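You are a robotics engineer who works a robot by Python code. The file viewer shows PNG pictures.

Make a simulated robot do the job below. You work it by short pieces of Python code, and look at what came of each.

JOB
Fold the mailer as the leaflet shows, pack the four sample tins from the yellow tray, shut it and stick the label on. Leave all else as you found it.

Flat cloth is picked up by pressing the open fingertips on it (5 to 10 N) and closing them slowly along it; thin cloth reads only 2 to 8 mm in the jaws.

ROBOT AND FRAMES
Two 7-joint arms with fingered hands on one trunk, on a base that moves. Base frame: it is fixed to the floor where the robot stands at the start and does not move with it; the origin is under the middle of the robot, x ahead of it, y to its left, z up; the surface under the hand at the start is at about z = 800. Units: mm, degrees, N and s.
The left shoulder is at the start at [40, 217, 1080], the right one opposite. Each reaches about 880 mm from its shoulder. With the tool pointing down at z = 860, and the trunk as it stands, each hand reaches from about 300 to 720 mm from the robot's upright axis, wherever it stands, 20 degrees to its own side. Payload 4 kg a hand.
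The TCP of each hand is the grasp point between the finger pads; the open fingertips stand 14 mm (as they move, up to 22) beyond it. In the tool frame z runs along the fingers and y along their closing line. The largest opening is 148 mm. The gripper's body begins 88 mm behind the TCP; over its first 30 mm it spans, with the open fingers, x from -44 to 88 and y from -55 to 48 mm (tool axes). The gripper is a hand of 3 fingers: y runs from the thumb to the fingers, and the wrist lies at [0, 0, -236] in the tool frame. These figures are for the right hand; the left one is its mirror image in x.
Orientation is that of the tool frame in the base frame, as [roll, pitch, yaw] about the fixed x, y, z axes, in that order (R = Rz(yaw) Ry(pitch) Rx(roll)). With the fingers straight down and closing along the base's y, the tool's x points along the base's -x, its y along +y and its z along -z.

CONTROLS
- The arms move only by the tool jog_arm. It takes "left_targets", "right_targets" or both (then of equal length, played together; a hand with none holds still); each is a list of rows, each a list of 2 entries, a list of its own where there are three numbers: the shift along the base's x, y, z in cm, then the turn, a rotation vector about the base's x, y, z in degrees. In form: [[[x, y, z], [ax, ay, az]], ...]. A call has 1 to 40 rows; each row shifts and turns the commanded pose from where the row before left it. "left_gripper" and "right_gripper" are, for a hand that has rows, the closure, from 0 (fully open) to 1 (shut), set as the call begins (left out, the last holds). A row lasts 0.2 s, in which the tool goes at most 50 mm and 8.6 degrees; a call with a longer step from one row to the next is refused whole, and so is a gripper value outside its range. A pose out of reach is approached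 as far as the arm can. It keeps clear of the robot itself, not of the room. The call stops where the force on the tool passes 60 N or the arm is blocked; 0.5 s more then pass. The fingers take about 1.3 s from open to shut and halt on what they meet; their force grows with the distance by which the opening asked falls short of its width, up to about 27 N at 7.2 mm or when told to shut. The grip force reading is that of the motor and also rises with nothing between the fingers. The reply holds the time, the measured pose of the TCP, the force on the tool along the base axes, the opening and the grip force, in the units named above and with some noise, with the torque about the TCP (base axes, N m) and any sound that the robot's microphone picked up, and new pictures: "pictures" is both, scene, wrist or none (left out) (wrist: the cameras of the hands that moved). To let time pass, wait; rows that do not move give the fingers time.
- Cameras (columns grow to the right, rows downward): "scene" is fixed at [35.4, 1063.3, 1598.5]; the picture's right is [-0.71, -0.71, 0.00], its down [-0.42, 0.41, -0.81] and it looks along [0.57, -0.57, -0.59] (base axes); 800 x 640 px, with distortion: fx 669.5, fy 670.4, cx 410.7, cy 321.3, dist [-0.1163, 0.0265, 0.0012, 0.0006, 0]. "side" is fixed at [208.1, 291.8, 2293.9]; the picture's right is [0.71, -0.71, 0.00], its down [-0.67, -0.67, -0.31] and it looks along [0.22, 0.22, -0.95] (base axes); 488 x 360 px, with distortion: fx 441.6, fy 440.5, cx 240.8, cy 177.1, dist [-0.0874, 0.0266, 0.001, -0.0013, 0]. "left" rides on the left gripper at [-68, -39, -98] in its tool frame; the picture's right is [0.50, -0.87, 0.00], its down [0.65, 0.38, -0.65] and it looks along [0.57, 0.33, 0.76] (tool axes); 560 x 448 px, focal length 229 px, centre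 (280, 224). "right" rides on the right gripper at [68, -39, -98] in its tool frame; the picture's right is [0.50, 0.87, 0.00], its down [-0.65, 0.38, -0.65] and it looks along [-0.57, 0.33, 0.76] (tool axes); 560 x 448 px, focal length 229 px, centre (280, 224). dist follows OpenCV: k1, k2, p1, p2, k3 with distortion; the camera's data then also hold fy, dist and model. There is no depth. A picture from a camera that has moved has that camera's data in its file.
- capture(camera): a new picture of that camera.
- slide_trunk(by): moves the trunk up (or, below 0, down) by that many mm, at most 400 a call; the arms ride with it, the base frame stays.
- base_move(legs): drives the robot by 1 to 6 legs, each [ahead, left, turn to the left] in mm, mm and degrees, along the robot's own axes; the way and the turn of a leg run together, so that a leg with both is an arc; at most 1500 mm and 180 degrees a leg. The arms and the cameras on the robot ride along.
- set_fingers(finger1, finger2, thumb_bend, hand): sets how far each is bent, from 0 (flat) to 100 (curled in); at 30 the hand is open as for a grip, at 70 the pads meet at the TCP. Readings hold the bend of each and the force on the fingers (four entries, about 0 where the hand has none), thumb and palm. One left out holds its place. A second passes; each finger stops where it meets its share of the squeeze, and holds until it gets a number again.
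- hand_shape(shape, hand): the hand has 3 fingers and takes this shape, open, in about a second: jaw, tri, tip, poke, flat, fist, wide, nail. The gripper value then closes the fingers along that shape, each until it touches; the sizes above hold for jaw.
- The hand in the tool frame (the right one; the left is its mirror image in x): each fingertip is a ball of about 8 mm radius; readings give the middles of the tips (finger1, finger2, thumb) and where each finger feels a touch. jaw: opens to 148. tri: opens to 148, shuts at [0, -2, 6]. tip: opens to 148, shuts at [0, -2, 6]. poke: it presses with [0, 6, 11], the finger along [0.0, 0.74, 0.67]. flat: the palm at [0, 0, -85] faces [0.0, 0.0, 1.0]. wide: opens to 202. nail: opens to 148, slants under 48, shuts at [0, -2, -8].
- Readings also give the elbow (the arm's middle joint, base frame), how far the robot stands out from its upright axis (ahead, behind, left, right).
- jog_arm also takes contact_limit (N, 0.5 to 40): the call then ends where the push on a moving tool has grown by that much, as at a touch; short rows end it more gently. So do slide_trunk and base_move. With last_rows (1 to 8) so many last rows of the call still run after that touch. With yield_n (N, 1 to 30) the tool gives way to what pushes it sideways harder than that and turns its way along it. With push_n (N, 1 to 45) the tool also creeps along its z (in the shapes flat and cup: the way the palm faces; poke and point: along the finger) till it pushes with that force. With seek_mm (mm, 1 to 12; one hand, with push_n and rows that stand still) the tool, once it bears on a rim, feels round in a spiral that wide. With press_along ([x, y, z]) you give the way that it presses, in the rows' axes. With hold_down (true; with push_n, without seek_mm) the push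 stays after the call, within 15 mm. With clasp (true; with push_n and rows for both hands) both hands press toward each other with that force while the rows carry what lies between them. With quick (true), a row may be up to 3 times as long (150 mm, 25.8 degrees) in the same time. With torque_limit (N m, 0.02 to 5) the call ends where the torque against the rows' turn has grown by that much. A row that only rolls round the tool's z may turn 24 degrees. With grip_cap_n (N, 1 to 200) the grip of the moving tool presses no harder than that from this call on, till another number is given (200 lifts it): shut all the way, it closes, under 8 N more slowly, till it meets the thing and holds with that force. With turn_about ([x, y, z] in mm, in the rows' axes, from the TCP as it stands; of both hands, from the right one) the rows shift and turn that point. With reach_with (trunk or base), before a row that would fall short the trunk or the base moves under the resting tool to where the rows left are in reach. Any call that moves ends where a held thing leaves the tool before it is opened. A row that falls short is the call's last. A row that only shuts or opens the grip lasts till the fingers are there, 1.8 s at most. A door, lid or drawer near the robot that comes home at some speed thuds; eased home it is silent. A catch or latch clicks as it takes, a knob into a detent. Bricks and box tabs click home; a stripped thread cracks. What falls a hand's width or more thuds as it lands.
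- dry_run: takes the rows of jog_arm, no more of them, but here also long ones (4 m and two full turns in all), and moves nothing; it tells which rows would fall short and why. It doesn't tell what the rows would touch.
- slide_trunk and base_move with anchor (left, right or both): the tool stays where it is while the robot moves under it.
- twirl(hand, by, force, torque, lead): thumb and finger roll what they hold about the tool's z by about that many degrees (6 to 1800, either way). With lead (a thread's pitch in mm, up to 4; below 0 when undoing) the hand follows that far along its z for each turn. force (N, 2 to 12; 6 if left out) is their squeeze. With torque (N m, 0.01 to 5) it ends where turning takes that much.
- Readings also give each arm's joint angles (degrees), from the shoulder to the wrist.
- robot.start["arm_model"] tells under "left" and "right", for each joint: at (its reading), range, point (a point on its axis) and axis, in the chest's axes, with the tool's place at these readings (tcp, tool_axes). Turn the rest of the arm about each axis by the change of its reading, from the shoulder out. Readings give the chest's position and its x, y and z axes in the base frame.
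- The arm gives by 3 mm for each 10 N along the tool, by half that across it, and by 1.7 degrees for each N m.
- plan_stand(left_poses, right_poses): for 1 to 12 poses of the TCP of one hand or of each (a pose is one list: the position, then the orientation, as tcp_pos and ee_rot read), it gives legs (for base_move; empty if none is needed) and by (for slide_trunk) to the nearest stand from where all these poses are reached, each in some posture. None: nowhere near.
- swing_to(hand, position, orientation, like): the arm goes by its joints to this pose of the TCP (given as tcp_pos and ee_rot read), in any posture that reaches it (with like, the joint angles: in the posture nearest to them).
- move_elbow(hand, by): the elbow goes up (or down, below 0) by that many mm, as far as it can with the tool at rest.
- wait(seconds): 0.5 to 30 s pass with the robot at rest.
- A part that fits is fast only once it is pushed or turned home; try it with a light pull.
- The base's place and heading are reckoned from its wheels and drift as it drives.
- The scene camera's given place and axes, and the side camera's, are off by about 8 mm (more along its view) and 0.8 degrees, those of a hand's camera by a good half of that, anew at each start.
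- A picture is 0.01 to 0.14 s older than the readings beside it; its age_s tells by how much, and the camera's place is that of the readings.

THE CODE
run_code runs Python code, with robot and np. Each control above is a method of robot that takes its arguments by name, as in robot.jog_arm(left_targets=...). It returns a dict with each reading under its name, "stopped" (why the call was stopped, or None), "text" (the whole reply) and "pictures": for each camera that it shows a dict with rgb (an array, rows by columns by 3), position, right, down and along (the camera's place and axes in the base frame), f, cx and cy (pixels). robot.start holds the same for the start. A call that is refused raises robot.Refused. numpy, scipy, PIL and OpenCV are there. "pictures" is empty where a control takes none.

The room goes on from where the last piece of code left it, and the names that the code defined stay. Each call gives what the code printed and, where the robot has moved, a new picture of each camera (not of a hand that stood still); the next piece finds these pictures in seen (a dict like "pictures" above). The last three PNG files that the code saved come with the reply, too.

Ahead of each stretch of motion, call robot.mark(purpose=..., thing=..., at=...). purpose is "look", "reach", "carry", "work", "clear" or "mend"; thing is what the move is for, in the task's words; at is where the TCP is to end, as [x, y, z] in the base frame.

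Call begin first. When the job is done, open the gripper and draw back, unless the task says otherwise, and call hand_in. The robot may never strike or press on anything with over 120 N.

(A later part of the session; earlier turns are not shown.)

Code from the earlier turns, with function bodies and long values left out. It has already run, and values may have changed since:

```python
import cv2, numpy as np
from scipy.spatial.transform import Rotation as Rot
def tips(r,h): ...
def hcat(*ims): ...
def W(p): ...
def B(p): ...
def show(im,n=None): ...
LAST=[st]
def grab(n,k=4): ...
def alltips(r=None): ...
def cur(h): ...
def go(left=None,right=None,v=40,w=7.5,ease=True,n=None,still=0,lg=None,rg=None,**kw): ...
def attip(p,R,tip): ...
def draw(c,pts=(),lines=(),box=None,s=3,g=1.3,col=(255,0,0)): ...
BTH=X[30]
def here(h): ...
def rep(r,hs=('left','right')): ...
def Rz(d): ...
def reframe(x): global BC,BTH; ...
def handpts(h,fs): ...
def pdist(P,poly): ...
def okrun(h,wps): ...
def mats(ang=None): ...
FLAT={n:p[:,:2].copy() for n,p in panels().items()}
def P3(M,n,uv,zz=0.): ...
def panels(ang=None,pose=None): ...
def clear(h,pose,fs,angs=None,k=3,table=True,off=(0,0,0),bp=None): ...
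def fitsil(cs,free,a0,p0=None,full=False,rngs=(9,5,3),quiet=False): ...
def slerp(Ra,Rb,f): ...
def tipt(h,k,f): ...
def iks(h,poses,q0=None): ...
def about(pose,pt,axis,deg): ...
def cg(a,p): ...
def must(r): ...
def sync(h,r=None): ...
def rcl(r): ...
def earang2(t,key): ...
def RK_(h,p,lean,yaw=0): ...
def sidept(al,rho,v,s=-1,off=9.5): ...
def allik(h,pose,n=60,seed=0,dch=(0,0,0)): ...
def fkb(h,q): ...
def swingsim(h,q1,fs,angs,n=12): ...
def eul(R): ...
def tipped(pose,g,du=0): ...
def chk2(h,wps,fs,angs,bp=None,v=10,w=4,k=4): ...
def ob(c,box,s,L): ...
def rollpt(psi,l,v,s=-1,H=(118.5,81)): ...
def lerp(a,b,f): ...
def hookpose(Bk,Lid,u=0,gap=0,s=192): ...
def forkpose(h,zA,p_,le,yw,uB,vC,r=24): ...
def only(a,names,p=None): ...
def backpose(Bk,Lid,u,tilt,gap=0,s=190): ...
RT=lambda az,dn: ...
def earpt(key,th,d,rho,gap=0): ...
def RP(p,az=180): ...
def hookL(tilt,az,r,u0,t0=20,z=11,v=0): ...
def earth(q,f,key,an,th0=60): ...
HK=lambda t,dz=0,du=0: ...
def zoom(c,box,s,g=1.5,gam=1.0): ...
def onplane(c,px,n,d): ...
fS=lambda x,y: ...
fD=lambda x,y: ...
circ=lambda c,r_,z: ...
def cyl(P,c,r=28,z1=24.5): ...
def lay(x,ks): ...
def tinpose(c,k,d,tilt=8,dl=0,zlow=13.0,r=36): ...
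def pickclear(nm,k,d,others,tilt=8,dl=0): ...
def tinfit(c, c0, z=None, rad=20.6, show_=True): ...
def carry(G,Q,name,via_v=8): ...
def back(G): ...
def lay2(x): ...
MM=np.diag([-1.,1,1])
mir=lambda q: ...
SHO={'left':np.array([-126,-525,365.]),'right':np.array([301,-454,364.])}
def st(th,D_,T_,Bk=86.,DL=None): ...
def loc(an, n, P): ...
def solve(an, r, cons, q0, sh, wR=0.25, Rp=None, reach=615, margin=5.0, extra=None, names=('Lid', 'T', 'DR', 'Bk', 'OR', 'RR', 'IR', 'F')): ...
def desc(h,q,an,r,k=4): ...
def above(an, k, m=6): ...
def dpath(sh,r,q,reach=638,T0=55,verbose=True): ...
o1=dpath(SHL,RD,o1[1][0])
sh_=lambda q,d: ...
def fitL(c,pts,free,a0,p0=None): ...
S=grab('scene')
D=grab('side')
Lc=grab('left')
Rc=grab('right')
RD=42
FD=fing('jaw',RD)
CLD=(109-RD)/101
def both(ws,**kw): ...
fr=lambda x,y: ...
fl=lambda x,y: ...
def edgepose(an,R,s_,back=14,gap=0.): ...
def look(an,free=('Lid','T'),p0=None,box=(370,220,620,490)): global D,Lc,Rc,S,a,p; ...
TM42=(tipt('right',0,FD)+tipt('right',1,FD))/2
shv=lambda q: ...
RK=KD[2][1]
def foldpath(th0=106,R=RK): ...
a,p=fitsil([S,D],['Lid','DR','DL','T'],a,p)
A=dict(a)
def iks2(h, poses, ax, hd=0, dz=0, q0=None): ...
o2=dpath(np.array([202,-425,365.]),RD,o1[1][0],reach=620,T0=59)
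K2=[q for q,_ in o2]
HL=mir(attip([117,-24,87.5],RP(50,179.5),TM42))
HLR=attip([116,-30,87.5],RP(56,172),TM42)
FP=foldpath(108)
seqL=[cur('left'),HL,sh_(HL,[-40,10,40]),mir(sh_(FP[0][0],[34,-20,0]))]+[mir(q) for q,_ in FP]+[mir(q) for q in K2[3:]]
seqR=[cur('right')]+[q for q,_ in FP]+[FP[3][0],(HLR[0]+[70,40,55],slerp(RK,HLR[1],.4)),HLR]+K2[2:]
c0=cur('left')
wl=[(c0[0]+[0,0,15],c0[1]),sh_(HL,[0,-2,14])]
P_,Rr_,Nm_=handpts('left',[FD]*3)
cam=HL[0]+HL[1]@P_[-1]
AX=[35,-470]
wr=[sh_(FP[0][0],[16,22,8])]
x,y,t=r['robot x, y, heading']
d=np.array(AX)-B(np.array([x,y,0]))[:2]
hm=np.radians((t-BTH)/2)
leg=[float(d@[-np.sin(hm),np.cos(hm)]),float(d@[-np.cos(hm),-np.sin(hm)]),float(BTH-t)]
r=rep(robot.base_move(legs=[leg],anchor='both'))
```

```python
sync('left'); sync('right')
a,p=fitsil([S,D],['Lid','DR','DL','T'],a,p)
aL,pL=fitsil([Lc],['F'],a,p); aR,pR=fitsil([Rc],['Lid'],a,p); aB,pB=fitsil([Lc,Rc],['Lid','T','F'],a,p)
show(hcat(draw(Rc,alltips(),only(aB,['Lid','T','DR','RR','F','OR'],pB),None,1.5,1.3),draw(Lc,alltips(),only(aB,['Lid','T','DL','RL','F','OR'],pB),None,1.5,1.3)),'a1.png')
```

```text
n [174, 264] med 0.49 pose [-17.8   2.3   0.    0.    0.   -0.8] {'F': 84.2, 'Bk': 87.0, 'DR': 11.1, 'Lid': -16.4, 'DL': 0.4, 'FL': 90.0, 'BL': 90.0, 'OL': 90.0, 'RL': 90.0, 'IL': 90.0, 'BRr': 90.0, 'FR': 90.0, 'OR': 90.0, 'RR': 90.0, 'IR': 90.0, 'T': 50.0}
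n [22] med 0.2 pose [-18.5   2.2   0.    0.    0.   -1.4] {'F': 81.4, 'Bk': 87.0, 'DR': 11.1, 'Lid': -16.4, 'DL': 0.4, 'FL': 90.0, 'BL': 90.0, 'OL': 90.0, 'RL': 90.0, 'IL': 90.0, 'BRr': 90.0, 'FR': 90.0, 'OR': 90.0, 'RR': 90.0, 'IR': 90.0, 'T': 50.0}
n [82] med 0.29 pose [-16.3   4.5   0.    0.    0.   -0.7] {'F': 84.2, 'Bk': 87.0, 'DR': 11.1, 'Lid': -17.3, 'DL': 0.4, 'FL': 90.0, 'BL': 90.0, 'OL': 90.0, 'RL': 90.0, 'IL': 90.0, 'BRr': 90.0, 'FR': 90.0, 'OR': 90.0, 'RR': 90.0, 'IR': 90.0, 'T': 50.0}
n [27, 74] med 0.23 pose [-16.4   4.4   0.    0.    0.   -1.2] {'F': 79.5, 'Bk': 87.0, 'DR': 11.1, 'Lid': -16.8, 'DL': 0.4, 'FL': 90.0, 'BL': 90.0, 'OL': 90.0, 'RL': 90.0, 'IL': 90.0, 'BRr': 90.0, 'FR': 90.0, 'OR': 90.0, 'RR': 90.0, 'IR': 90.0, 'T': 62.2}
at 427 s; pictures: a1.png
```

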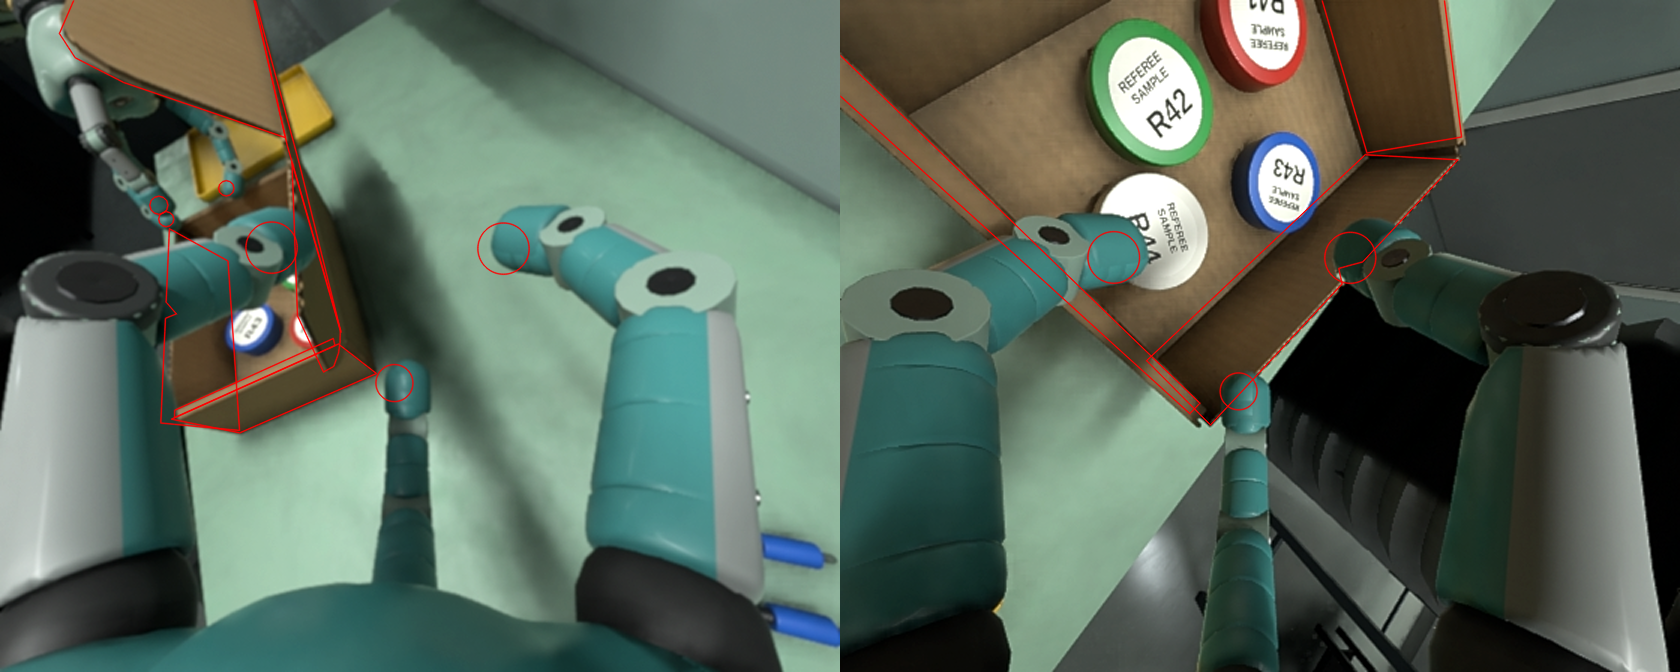

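```python
reframe([-17.8,2.8,-1.0]); A=dict(a,T=60,F=83); r=LAST[0]
for h in SHO: SHO[h]=fkb(h,r[h+'_joint angles'])[2][1]
SHL=MM@SHO['left']; print(SHO)
def foldpath(th0=109,sh=None,end=104):
    out=[]; q=FP[0][0]
    for dth,D_,w_,s_,gap,yw in ((0,8,55,78,1.5,0),(4,20,53,76,-.5,0),(6,35,51,75,-.5,0),(7,52,49,75,-.5,2),(7,70,47,76,-.5,8),(6,86,46,78,-.5,14),(4,end,45,80,-.5,22)):
        an=st(th0-dth,D_,60,86.5); M=mats(an); q=attip(P3(M,'DR',(110+w_,150.5+s_),-10-gap)[0],Rz(-yw*0.3)@RK,tipt('right',1,FD))
        if D_>60:
            an2=st(th0-dth+4,D_,60,86.5)
            q=solve(an,RD,[(1,'DR',(110+w_,150.5+s_),-1,(1,.3),gap)],q,sh,wR=0.1,reach=630,margin=7,extra=lambda p_,R,T:[max(0,loc(an,'Lid',T[:1])[0][2]+10+(10 if D_>80 else 4))])
        out.append((q,an))
    return out
FP=foldpath(109,SHO['right'])
for q,an in FP: print(an['DR'],desc('right',q,an,RD,4))
for x in iks('right',[q for q,_ in FP]): print(x)
```

```text
{'left': array([-157.17, -428.9 ,  364.7 ]), 'right': array([ 275.92, -425.3 ,  363.66])}
8 tcp [159. 125. 187.] ax [-0.9   0.19 -0.39] xsy [[48, 139, -42], [56, 78, -4], [26, 136, 26]] reach 520 [('f1tip/DR', 0.3), ('f1d/DR', 0.7), ('f1m/DR', 4.1), ('f2tip/DR', 13.5)]
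20 tcp [156. 106. 190.] ax [-0.9   0.19 -0.39] xsy [[45, 134, -34], [53, 76, 9], [23, 136, 35]] reach 502 [('f1tip/DR', -0.5), ('f1d/DR', 0.7), ('f1m/DR', 4.2), ('f2tip/DR', 16.5)]
35 tcp [151.  92. 192.] ax [-0.9   0.19 -0.39] xsy [[40, 131, -23], [47, 75, 21], [17, 136, 45]] reach 486 [('f1tip/DR', -0.5), ('f1d/DR', 3.7), ('f1m/DR', 6.8), ('f2tip/DR', 19.3)]
52 tcp [141.  79. 194.] ax [-0.9   0.2  -0.39] xsy [[31, 131, -13], [38, 75, 33], [7, 137, 55]] reach 470 [('f1tip/DR', -0.5), ('f1d/DR', 7.4), ('f1m/DR', 10.7), ('f2tip/DR', 21.4)]
70 tcp [129.  78. 194.] ax [-0.89  0.17 -0.43] xsy [[21, 123, -14], [25, 76, 41], [-6, 141, 51]] reach 471 [('f1tip/DR', -0.4), ('f1d/DR', 10.4), ('f1m/DR', 14.8), ('f0tip/Lid', 14.9)]
86 tcp [122.  84. 190.] ax [-0.94  0.1  -0.33] xsy [[14, 110, -19], [13, 77, 45], [-8, 146, 39]] reach 500 [('f1tip/DR', -0.4), ('f2d/T', 6.9), ('f2m/T', 7.0), ('f2tip/T', 7.8)]
104 tcp [114.  88. 189.] ax [-0.98  0.11 -0.16] xsy [[4, 109, -19], [-1, 76, 45], [-10, 148, 40]] reach 510 [('f1tip/DR', -0.4), ('f2d/T', 6.8), ('f2tip/T', 6.8), ('f2m/T', 7.9)]
([71, 46, -74, 84, -62, 55, -121], 0, [515, -160, 281])
([71, 48, -74, 90, -63, 51, -117], 0, [526, -170, 283])
([71, 49, -75, 94, -64, 49, -113], 0, [532, -176, 285])
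([71, 50, -76, 99, -65, 45, -108], 0, [536, -179, 287])
([75, 49, -79, 98, -66, 45, -96], 0, [528, -168, 298])
([70, 46, -76, 90, -56, 51, -98], 0, [514, -161, 276])
([62, 44, -69, 88, -47, 51, -105], 0, [505, -168, 238])
at 427 s; pictures: none, as the robot has not moved
```

```python
HL=mir(attip([118.5,-14,87.5],RP(50,180),TM42))
c0=cur('left'); print(c0[0],HL[0])
wl=[sh_(HL,[0,0,6]),sh_(HL,[0,0,-1])]; wr=[sh_(FP[0][0],[4,9,1]),sh_(FP[0][0],[1,2,0])]
chk2('right',wr,[FD]*3,A,v=6,k=3)
robot.mark(purpose='reach',thing='mailer: left wall (hold) and right dust flap',at=W(HL[0]).round().tolist())
r=must(go(left=wl,right=wr,v=9,w=4))
r=must(go(left=here('left'),n=6,push_n=20,press_along=[0,0,-1],hold_down=True))
look(A,free=('Lid','DR'),box=(340,200,590,470))
```

```text
[-85.36 -30.69 112.18] [-106.27  -14.    105.59]
right 8 tightest [(5.7, 7, 'f1tip/DR'), (7.5, 5, 'f2tip/DR'), (8.0, 6, 'f2tip/DR')]
t 430.0 stopped None []
  left tcp [-104.2  -13.1  105.7] F [-0.82  0.05  0.5 ]  w 68.1 wide ff [0.0, 0.1, 0.0, 0.0, 0.0, 0.0] 
     tips [[-117.3, 23.8, 87.0], [-116.9, -49.8, 86.8], [-67.7, -12.6, 127.5]] q [57, 54, -58, 109, 124, -83, 160] el [-440. -225.  249.] touch None
  right tcp [160.1 127.8 186.8] F [-0.23  0.28 -0.1 ]  w 67.6 jaw ff [0.1, 0.1, 0.1, 0.0, 0.0, 0.1] 
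     tips [[160.0, 169.2, 192.6], [168.1, 112.1, 148.1], [136.7, 103.7, 212.5]] q [71, 46, -73, 84, -62, 56, -121] el [ 515. -161.  284.] touch None
t 431.8 stopped None []
  left tcp [-104.2  -12.2  100.1] F [-1.2  -0.41 13.32] mean w 66.0 wide ff [10.1, 10.5, 0.0, 0.0, 0.0, 0.0] 
     tips [[-114.8, 23.0, 86.0], [-113.6, -49.4, 85.4], [-67.8, -11.7, 122.0]] q [56, 54, -58, 108, 124, -82, 158] el [-438. -226.  245.] touch [(0, [-112.4, 23.8, 75.3], [2.3, 0.8, -10.7]), (1, [-112.8, -51.5, 76.9], [0.8, -2.1, -8.5])]
n [170, 272] med 0.38 pose [ 0.6 -0.5  0.   0.   0.   0.2] {'F': 83.0, 'Bk': 87.0, 'DR': 10.4, 'Lid': -16.4, 'DL': 0.4, 'FL': 90.0, 'BL': 90.0, 'OL': 90.0, 'RL': 90.0, 'IL': 90.0, 'BRr': 90.0, 'FR': 90.0, 'OR': 90.0, 'RR': 90.0, 'IR': 90.0, 'T': 60.0}
left xsy [[4.7, -8.1, 56.6], [3.7, -32.5, 124.4], [-41.9, 14.2, 101.2]]
right xsy [[50.8, 138.5, -43.7], [58.5, 77.8, -4.7], [27.4, 135.6, 24.3]]
theta 109.4
at 432 s; pictures: scene, right, left, side, a1.png, a2.png
```

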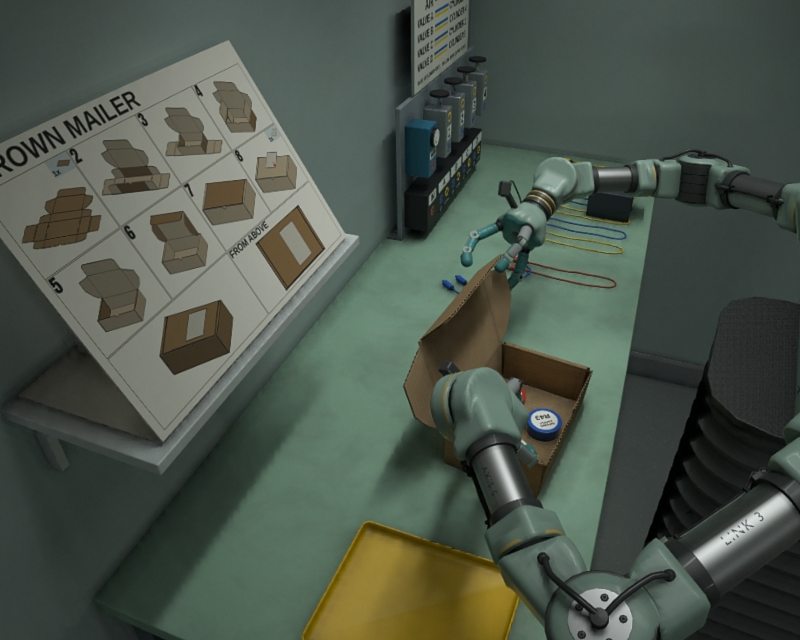

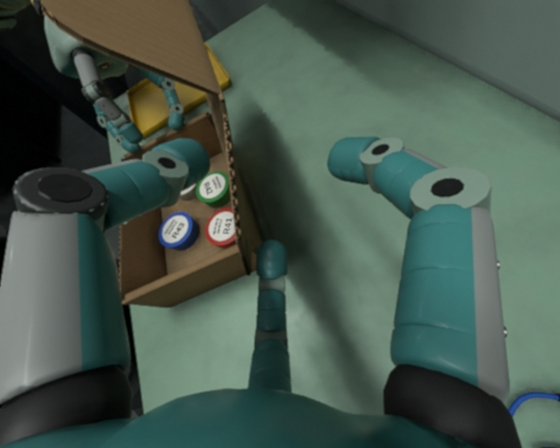

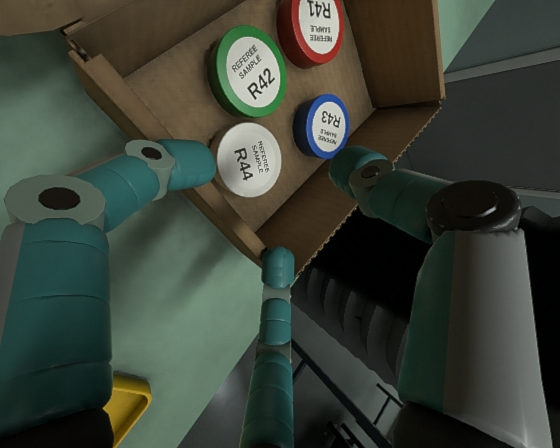

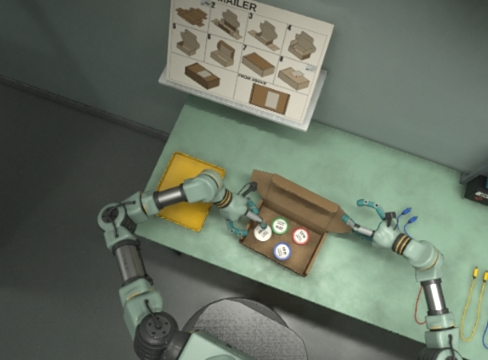

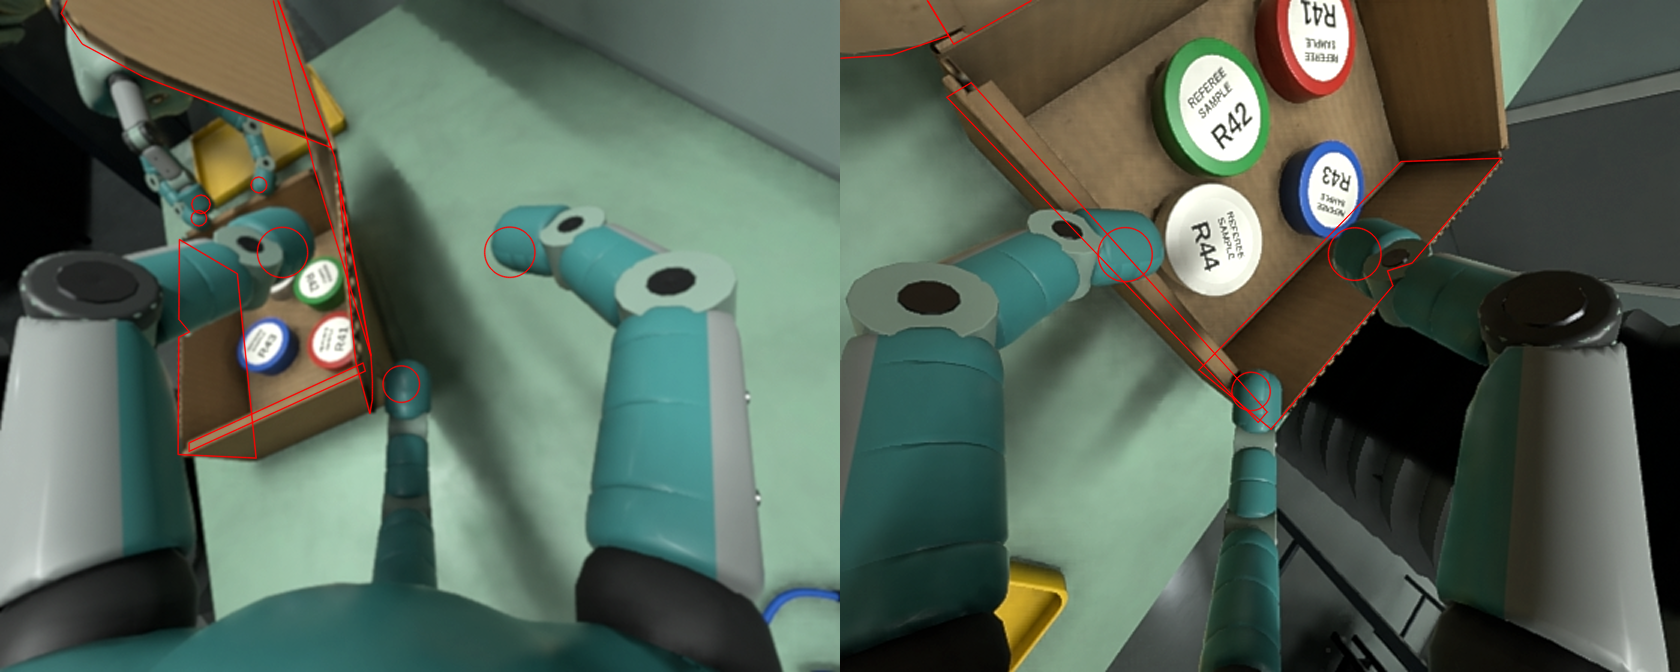

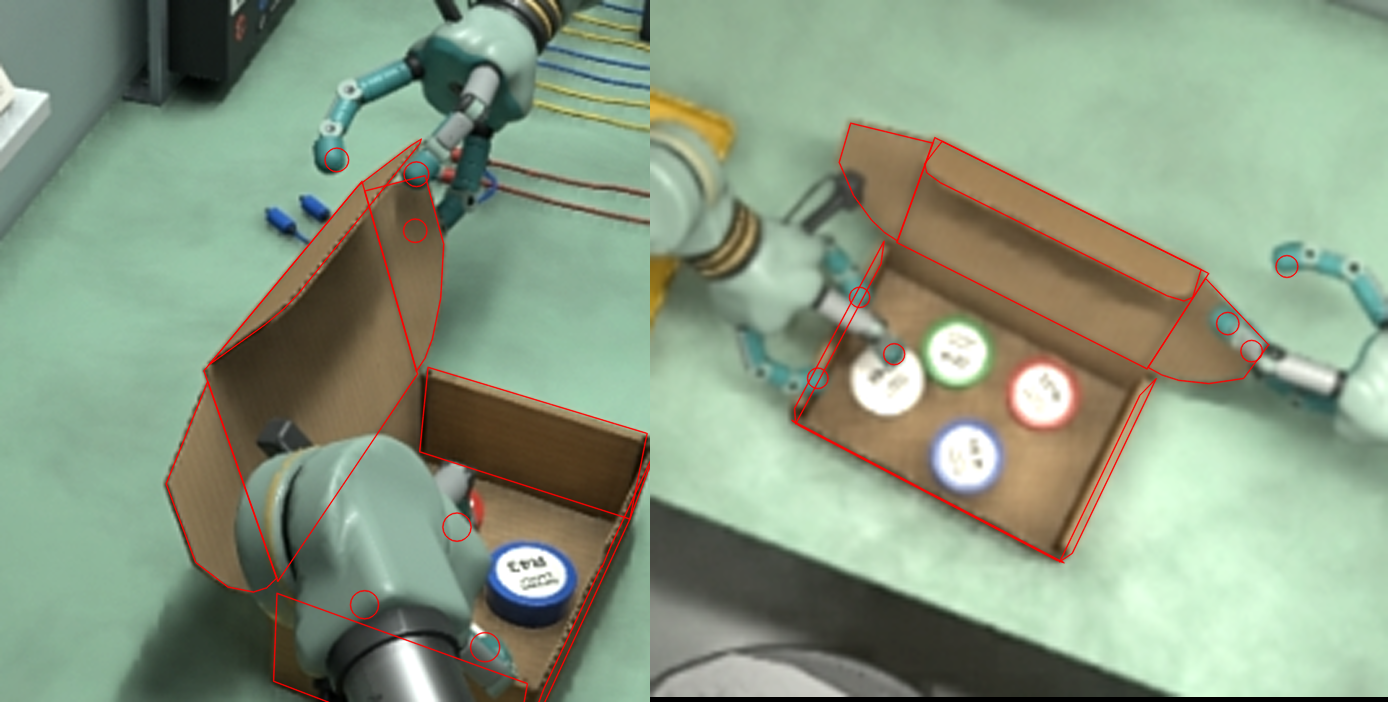

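```python
robot.mark(purpose='work',thing='right dust flap (fold)',at=W(FP[-1][0][0]).round().tolist())
r=must(go(right=[q for q,_ in FP[:4]],v=7,w=4,still=2)); print(r.get('left_still pressing with'),r['left_finger forces'])
look(st(102,50,60,87,DL=0.5),free=('Lid','DR'),box=(340,200,590,470))
```

```text
t 434.9 stopped None []
  right tcp [143.9  78.  194.9] F [2.75 1.74 0.04] mean w 67.4 jaw ff [0.0, 2.8, 0.0, 0.1, 0.1, 0.0] 
     tips [[144.2, 119.4, 200.8], [151.2, 63.4, 155.6], [120.2, 54.0, 220.4]] q [71, 51, -75, 99, -66, 46, -109] el [ 537. -183.  286.] touch [(1, [146.6, 58.5, 154.6], [-4.6, -4.8, -1.0])]
20 [11.1, 7.9, 0.0, 0.0, 0.0, 0.0]
n [150, 228] med 0.49 pose [-0.6 -0.3  0.   0.   0.   0.3] {'F': 83.0, 'Bk': 87.0, 'DR': 28.2, 'Lid': 1.5, 'DL': 0.5, 'FL': 90.0, 'BL': 90.0, 'OL': 90.0, 'RL': 90.0, 'IL': 90.0, 'BRr': 90.0, 'FR': 90.0, 'OR': 90.0, 'RR': 90.0, 'IR': 90.0, 'T': 60.0}
left xsy [[5.6, 10.0, 59.0], [5.3, 7.1, 130.4], [-44.5, 48.8, 95.2]]
right xsy [[34.6, 126.4, -35.3], [41.3, 80.0, 19.3], [10.5, 144.2, 30.1]]
theta 91.5
at 435 s; pictures: scene, right, left, side, a1.png, a2.png
```

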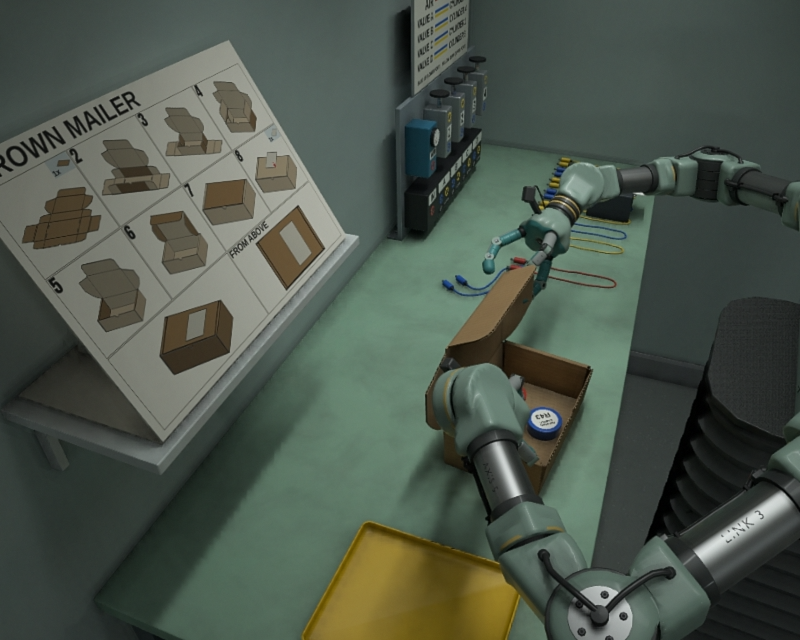

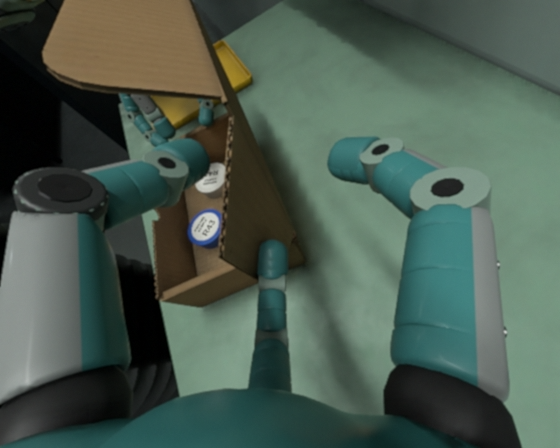

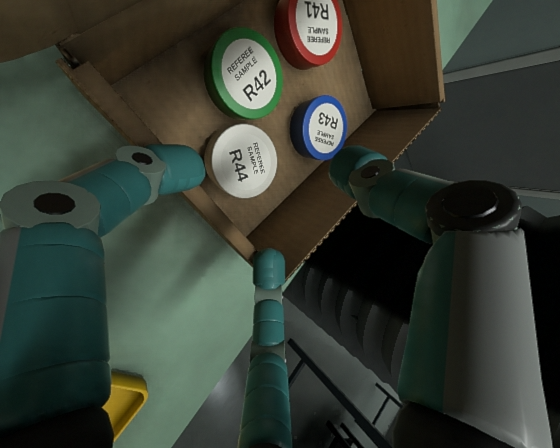

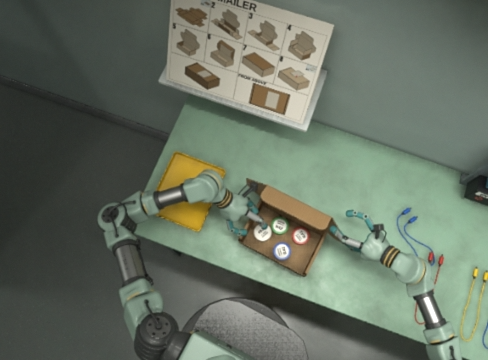

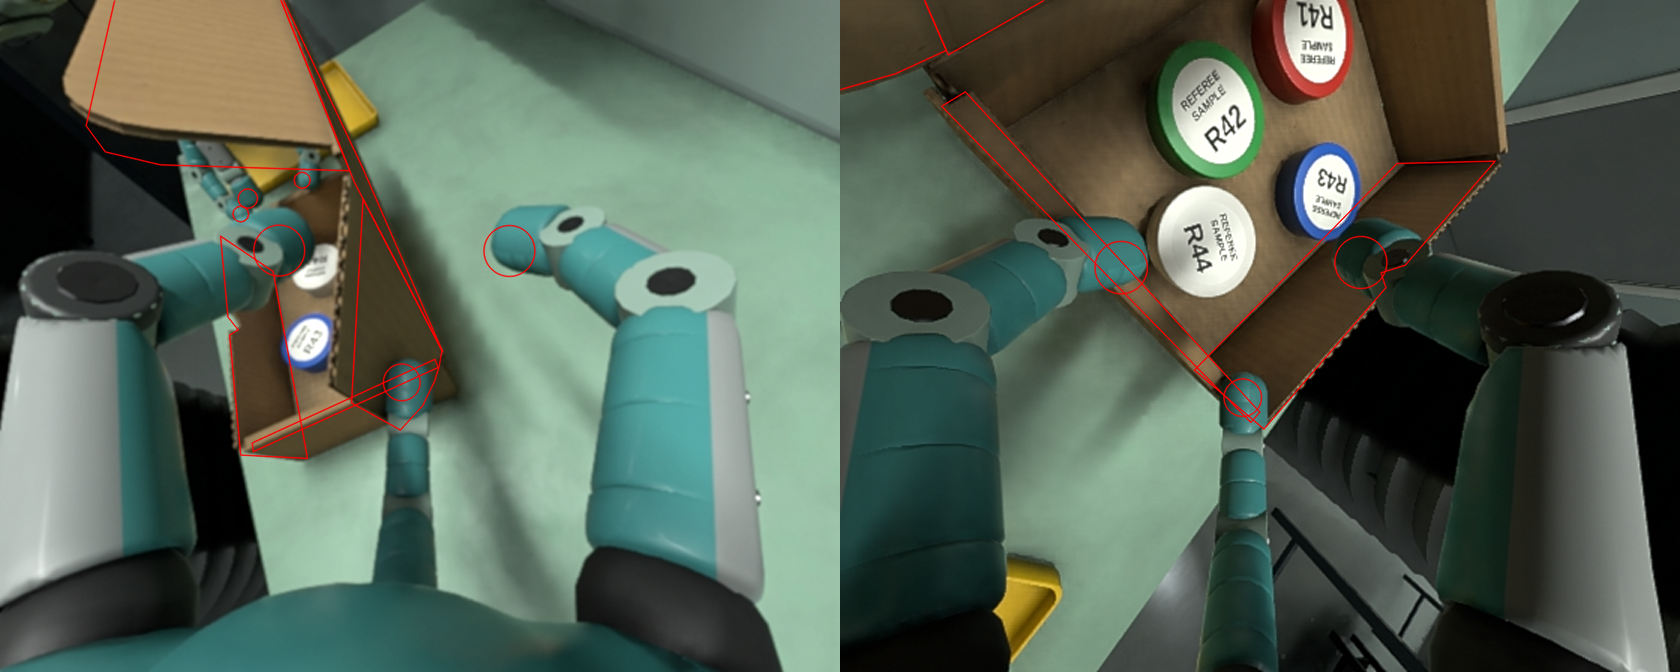

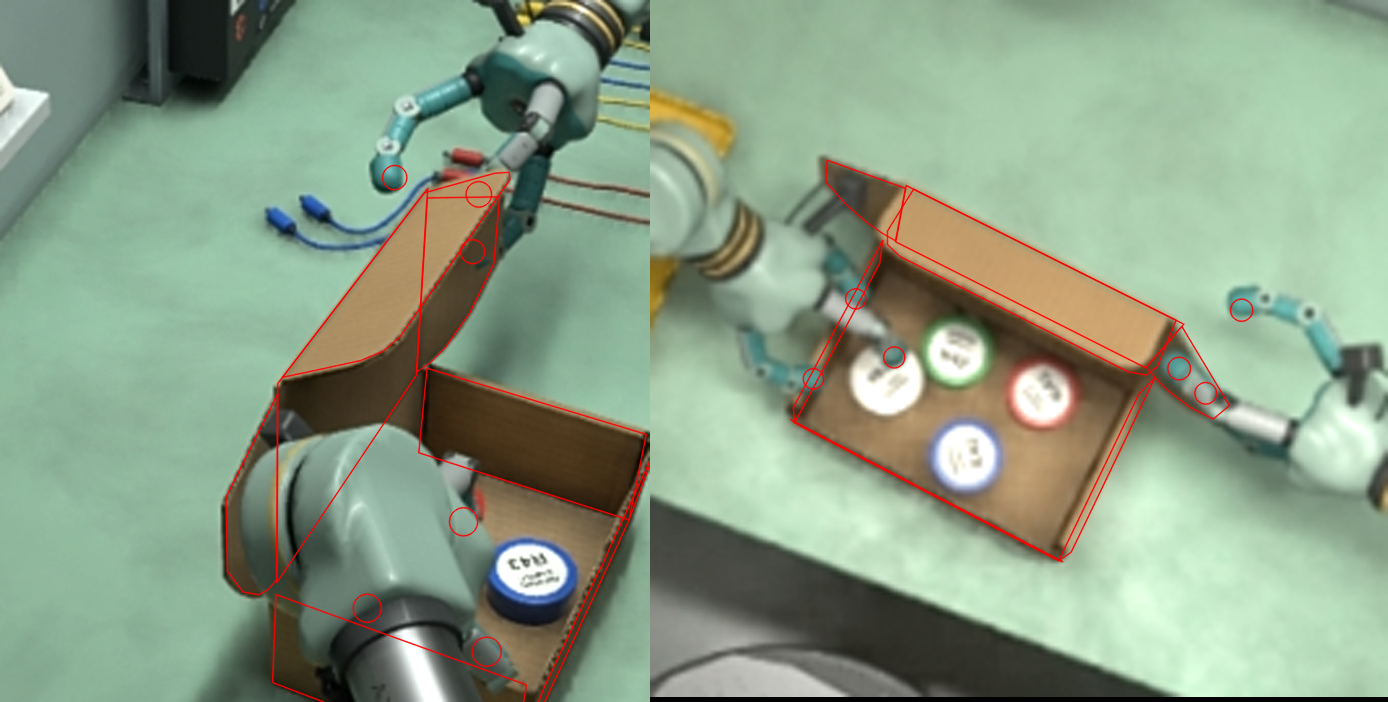

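```python
a,p=fitsil([S,D,Rc],['Lid','DR','T'],dict(a,DR=36),p,full=True)
show(hcat(draw(Rc,alltips(),only(a,['Lid','T','DR','RR','F','OR'],p),None,1.5,1.3),draw(S,alltips(),only(a,['Lid','T','DR','DL','F','OL','OR'],p),(340,200,590,470),2.5,1.4)),'a1.png')
def xsy(h,a,p):
    T=B(tips(LAST[0],h)); T=(T-p[:3])@Rot.from_rotvec(p[3:],degrees=True).as_matrix(); l=loc(a,'Lid',T); d=loc(a,'D'+h[0].upper(),T[1:2])[0]
    print(h,'xsy',np.c_[np.abs(l[:,0])-110,l[:,1]-150.5,l[:,2]].round(1).tolist(),'A on flap w,s,n',round(abs(d[0])-110,1),round(d[1]-150.5,1),round(d[2],1))
xsy('right',a,p)
print(FLAT['DR'],FLAT['T'])
```

```text
n [162, 263, 79] med 0.64 pose [ 0.1  0.1  3.   0.5 -1.5 -0.1] {'F': 83.0, 'Bk': 87.0, 'DR': 30.1, 'Lid': 1.5, 'DL': 0.5, 'FL': 90.0, 'BL': 90.0, 'OL': 90.0, 'RL': 90.0, 'IL': 90.0, 'BRr': 90.0, 'FR': 90.0, 'OR': 90.0, 'RR': 90.0, 'IR': 90.0, 'T': 61.0}
right xsy [[38.4, 118.6, -37.7], [44.2, 72.4, 17.2], [15.1, 137.6, 27.7]] A on flap w,s,n 46.9 72.4 -7.3
[[110.  153. ]
 [122.  155.5]
 [135.  163. ]
 [155.  183. ]
 [173.5 215. ]
 [173.5 267.5]
 [110.  290. ]] [[-104.  297.]
 [ 104.  297.]
 [ 104.  348.]
 [  99.  360.]
 [  87.  365.]
 [ -87.  365.]
 [ -99.  360.]
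 [-104.  348.]]
at 435 s; pictures: a1.png
```

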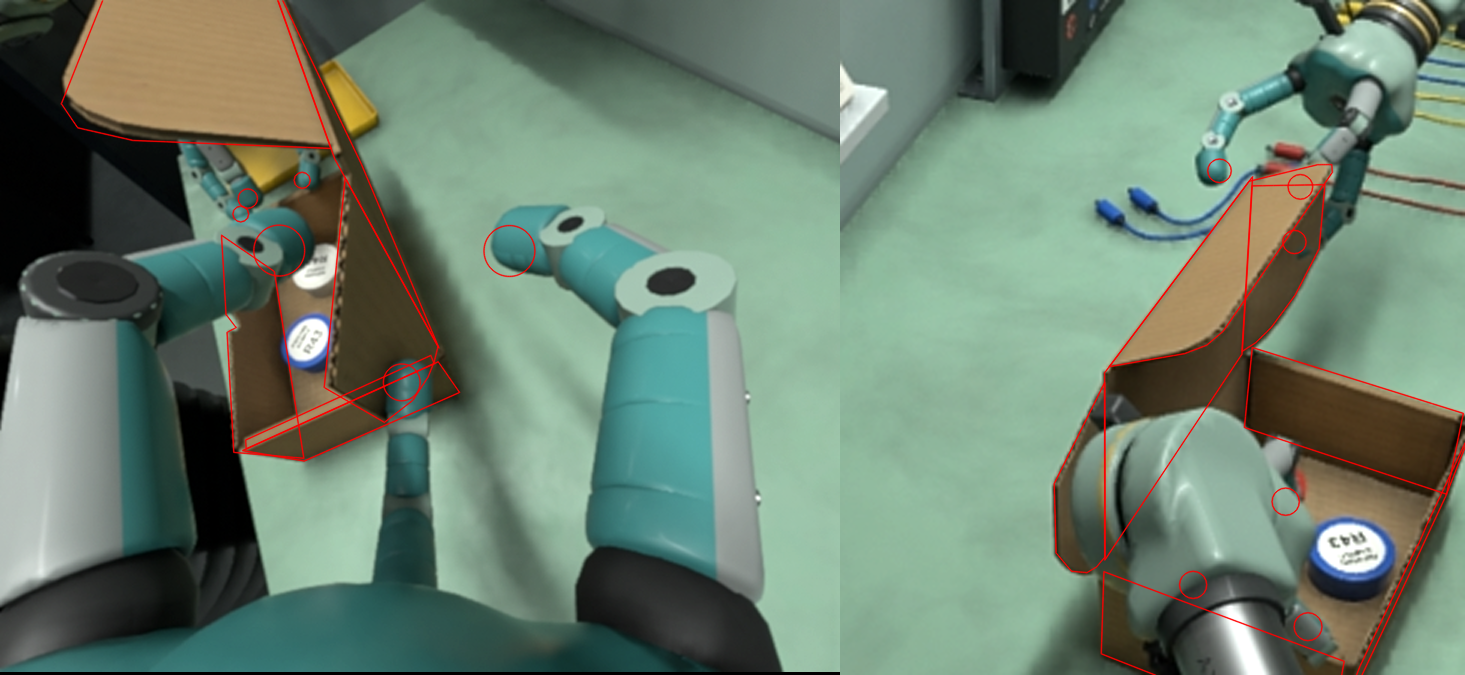

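```python
for q,an in FP: print(an['DR'],(q[0]+q[1]@tipt('right',1,FD)).round(1))
r=must(go(right=[sh_(FP[4][0],[0,0,-1]),sh_(FP[5][0],[-2,0,-1])],v=6,w=3,still=2)); print(r.get('left_still pressing with'),r['left_finger forces'],B(tips(r,'left')).round(1))
def look2(an,p0,free=('Lid','DR','T'),h='right'):
    global S,D,Lc,Rc,a,p
    S=grab('scene'); D=grab('side'); Lc=grab('left'); Rc=grab('right')
    a,p=fitsil([S,D]+{'right':[Rc],'left':[Lc],'both':[Lc,Rc]}[h],list(free),an,p0,full=True)
    show(hcat(draw(Rc,alltips(),only(a,['Lid','T','DR','RR','F'],p),None,1.5,1.3),draw(Lc,alltips(),only(a,['Lid','T','DL','RL','F'],p),None,1.5,1.3)),'a1.png')
    show(hcat(draw(S,alltips(),only(a,['Lid','T','DR','DL','F','OL','OR'],p),(340,200,590,470),2.6,1.4),draw(D,alltips(),only(a,['Lid','T','DR','DL','F','OL','OR'],p),(205,140,385,310),4.1,1.2)),'a2.png')
    for k in (['left','right'] if h=='both' else [h]): xsy(k,a,p)
    print('theta',round(180-a['Bk']-a['Lid'],1))
look2(st(102,76,61,87,DL=.5),[0,0,5,0,-2.5,0])
```

```text
8 [166.9 110.  147.6]
20 [163.9  91.8 150.9]
35 [158.   76.9 153. ]
52 [148.4  64.4 155.3]
70 [135.7  56.7 158. ]
86 [123.3  54.5 160.2]
104 [109.1  56.9 160.8]
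t 438.3 stopped None []
  right tcp [122.2  83.1 189.3] F [ 2.37  0.98 -0.42] mean w 68.2 jaw ff [0.0, 2.3, 0.1, 0.1, 0.5, 0.1] 
     tips [[124.9, 123.2, 177.8], [124.4, 51.9, 159.3], [102.4, 74.1, 223.8]] q [69, 46, -74, 91, -58, 51, -96] el [ 512. -163.  270.] touch [(1, [112.5, 50.1, 159.8], [-12.0, -1.8, 0.5]), (2, [106.1, 75.9, 219.3], [3.7, 1.8, -4.5])]
20 [10.1, 8.6, 0.0, 0.0, 0.0, 0.0] [[-115.4   21.3   84.8]
 [-114.8  -50.6   84.1]
 [ -66.4  -14.4  124.2]]
n [188, 264, 129] med 0.57 pose [ 0.4 -0.6  2.5  1.2 -1.6 -0.4] {'F': 83.0, 'Bk': 87.0, 'DR': 84.7, 'Lid': -3.8, 'DL': 0.5, 'FL': 90.0, 'BL': 90.0, 'OL': 90.0, 'RL': 90.0, 'IL': 90.0, 'BRr': 90.0, 'FR': 90.0, 'OR': 90.0, 'RR': 90.0, 'IR': 90.0, 'T': 58.2}
right xsy [[17.9, 98.9, -36.1], [17.4, 73.6, 32.7], [-2.8, 140.2, 17.2]] A on flap w,s,n 34.2 73.6 -14.3
theta 96.8
at 438 s; pictures: scene, right, side, a1.png, a2.png
```

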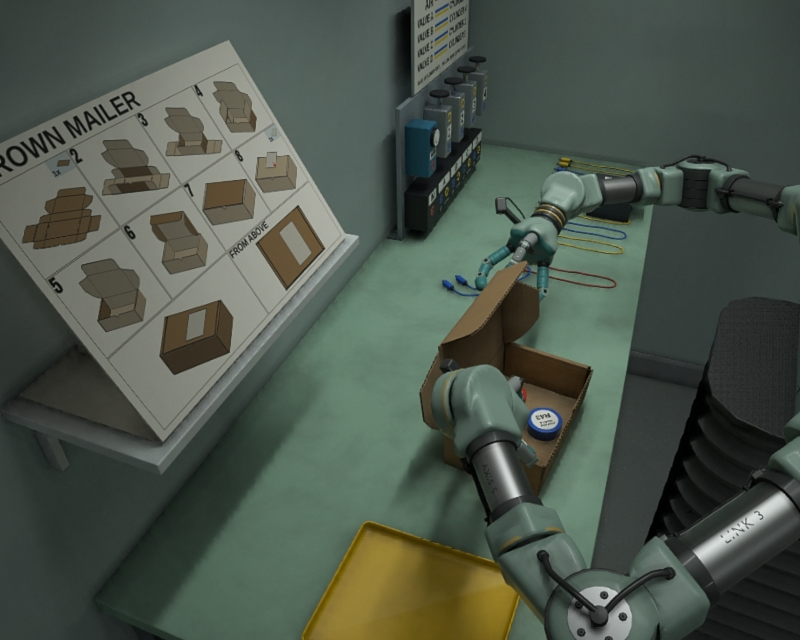

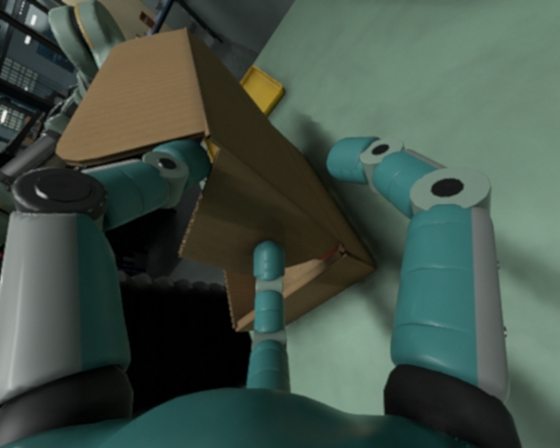

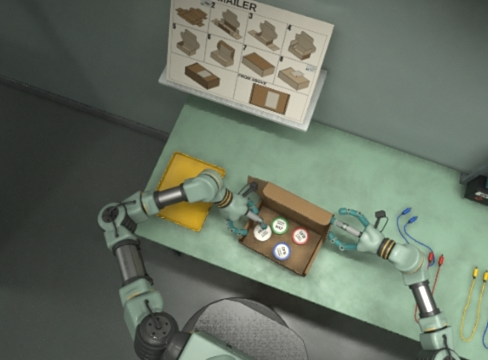

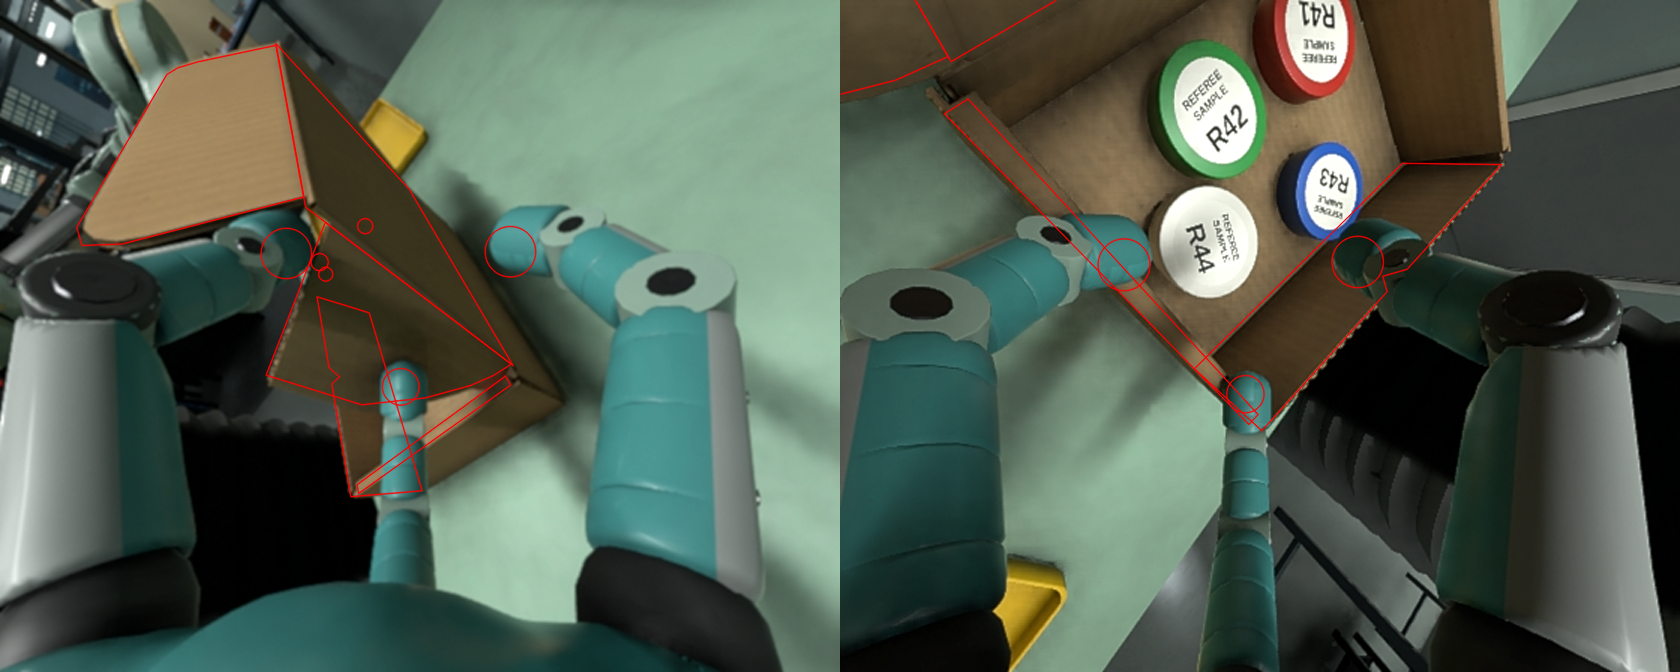

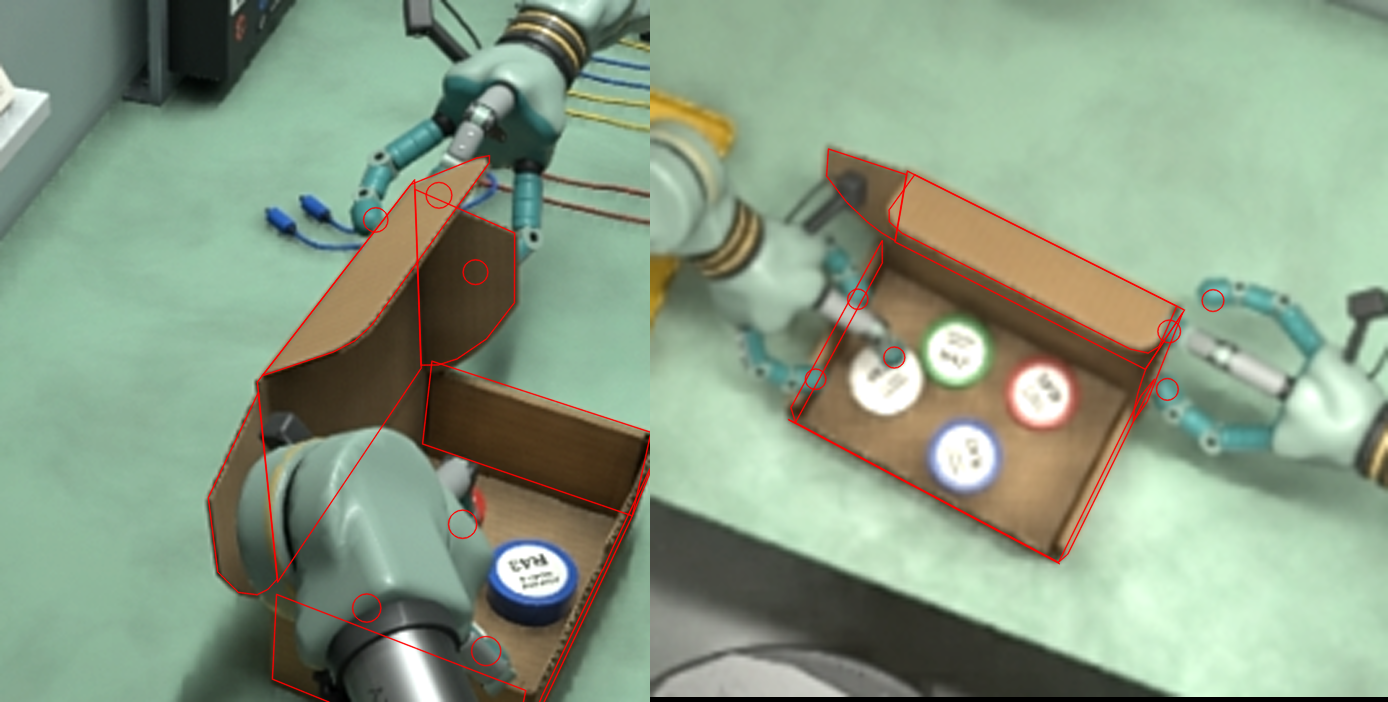

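```python
def camd(h,q,an,names=('DR','DL','T','Lid')):
    P_,_,_=handpts(h,[FD]*3); c=q[0]+q[1]@P_[-1]; PP=panels(an); return min((round(float(pdist(c[None],PP[n])[0]-17),1),n) for n in names)
for pit in (30,35,40,45,50):
    q=attip([118.5,-32,87.5],RP(pit,180),TM42)
    print(pit,[camd('right',q,st(th,D_,60,87)) for th in (102,90) for D_ in(45,58)],clear('right',q,[FD]*3,st(90,50,60,87),k=9)[5:],iks('right',[q])[0])
c0=cur('right'); t1=c0[0]+c0[1]@tipt('right',1,FD)
E1=sh_(about(c0,t1,[0,1,0],11),[-13,0,0]); an=st(98,103,59,87)
print(desc('right',E1,an,RD,5)); print(desc('right',c0,st(97,84,59,87),RD,5))
```

```text
30 [(16.3, 'DR'), (23.4, 'DR'), (12.8, 'DR'), (26.0, 'DR')] [('f1tip/IR', 3.1), ('f1tip/FR', 5.7), ('f1d/OR', 9.8), ('f0d/OR', 9.8)] ([70, 51, -89, 111, -69, 40, -69], 0, [542, -189, 279])
35 [(9.1, 'DR'), (14.1, 'DR'), (5.9, 'DR'), (18.4, 'DR')] [('f1tip/IR', 3.1), ('f1tip/FR', 5.7), ('cam/DR', 10.4), ('f1d/OR', 10.5)] ([76, 50, -94, 112, -75, 40, -60], 0, [537, -177, 298])
40 [(4.8, 'DR'), (5.7, 'DR'), (1.8, 'DR'), (11.5, 'DR')] [('f0tip/IR', 3.1), ('cam/DR', 5.1), ('f1tip/FR', 5.7), ('f1d/OR', 11.2)] ([81, 48, -98, 113, -81, 41, -52], 0, [529, -165, 317])
45 [(5.0, 'DR'), (-0.1, 'DR'), (-0.4, 'DR'), (5.1, 'DR')] [('f0tip/IR', 3.1), ('f1tip/IR', 3.1), ('f1tip/FR', 5.7), ('f0p/DR', 11.5)] ([85, 46, -101, 114, -87, 44, -45], 0, [519, -154, 334])
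50 [(9.7, 'DR'), (-0.6, 'DR'), (-0.4, 'DR'), (0.3, 'DR')] [('f0tip/IR', 3.1), ('f1tip/IR', 3.1), ('f1tip/FR', 5.7), ('f0p/DR', 8.0)] ([89, 44, -104, 115, -91, 47, -39], 0, [506, -142, 350])
tcp [113.  84. 189.] ax [-0.98  0.1  -0.15] xsy [[2, 107, -30], [-2, 80, 37], [-10, 151, 26]] reach 510 [('f1tip/DR', -3.8), ('f2tip/T', -2.0), ('f2d/T', -0.4), ('f2m/T', 3.3), ('f1d/DR', 10.4)]
tcp [120.  84. 189.] ax [-0.94  0.1  -0.33] xsy [[12, 107, -32], [11, 80, 36], [-10, 148, 23]] reach 500 [('f1tip/DR', -3.0), ('f2d/T', -2.6), ('f2tip/T', -2.6), ('f2m/T', 0.3), ('f1d/DR', 9.8)]
at 438 s; pictures: none, as the robot has not moved
```

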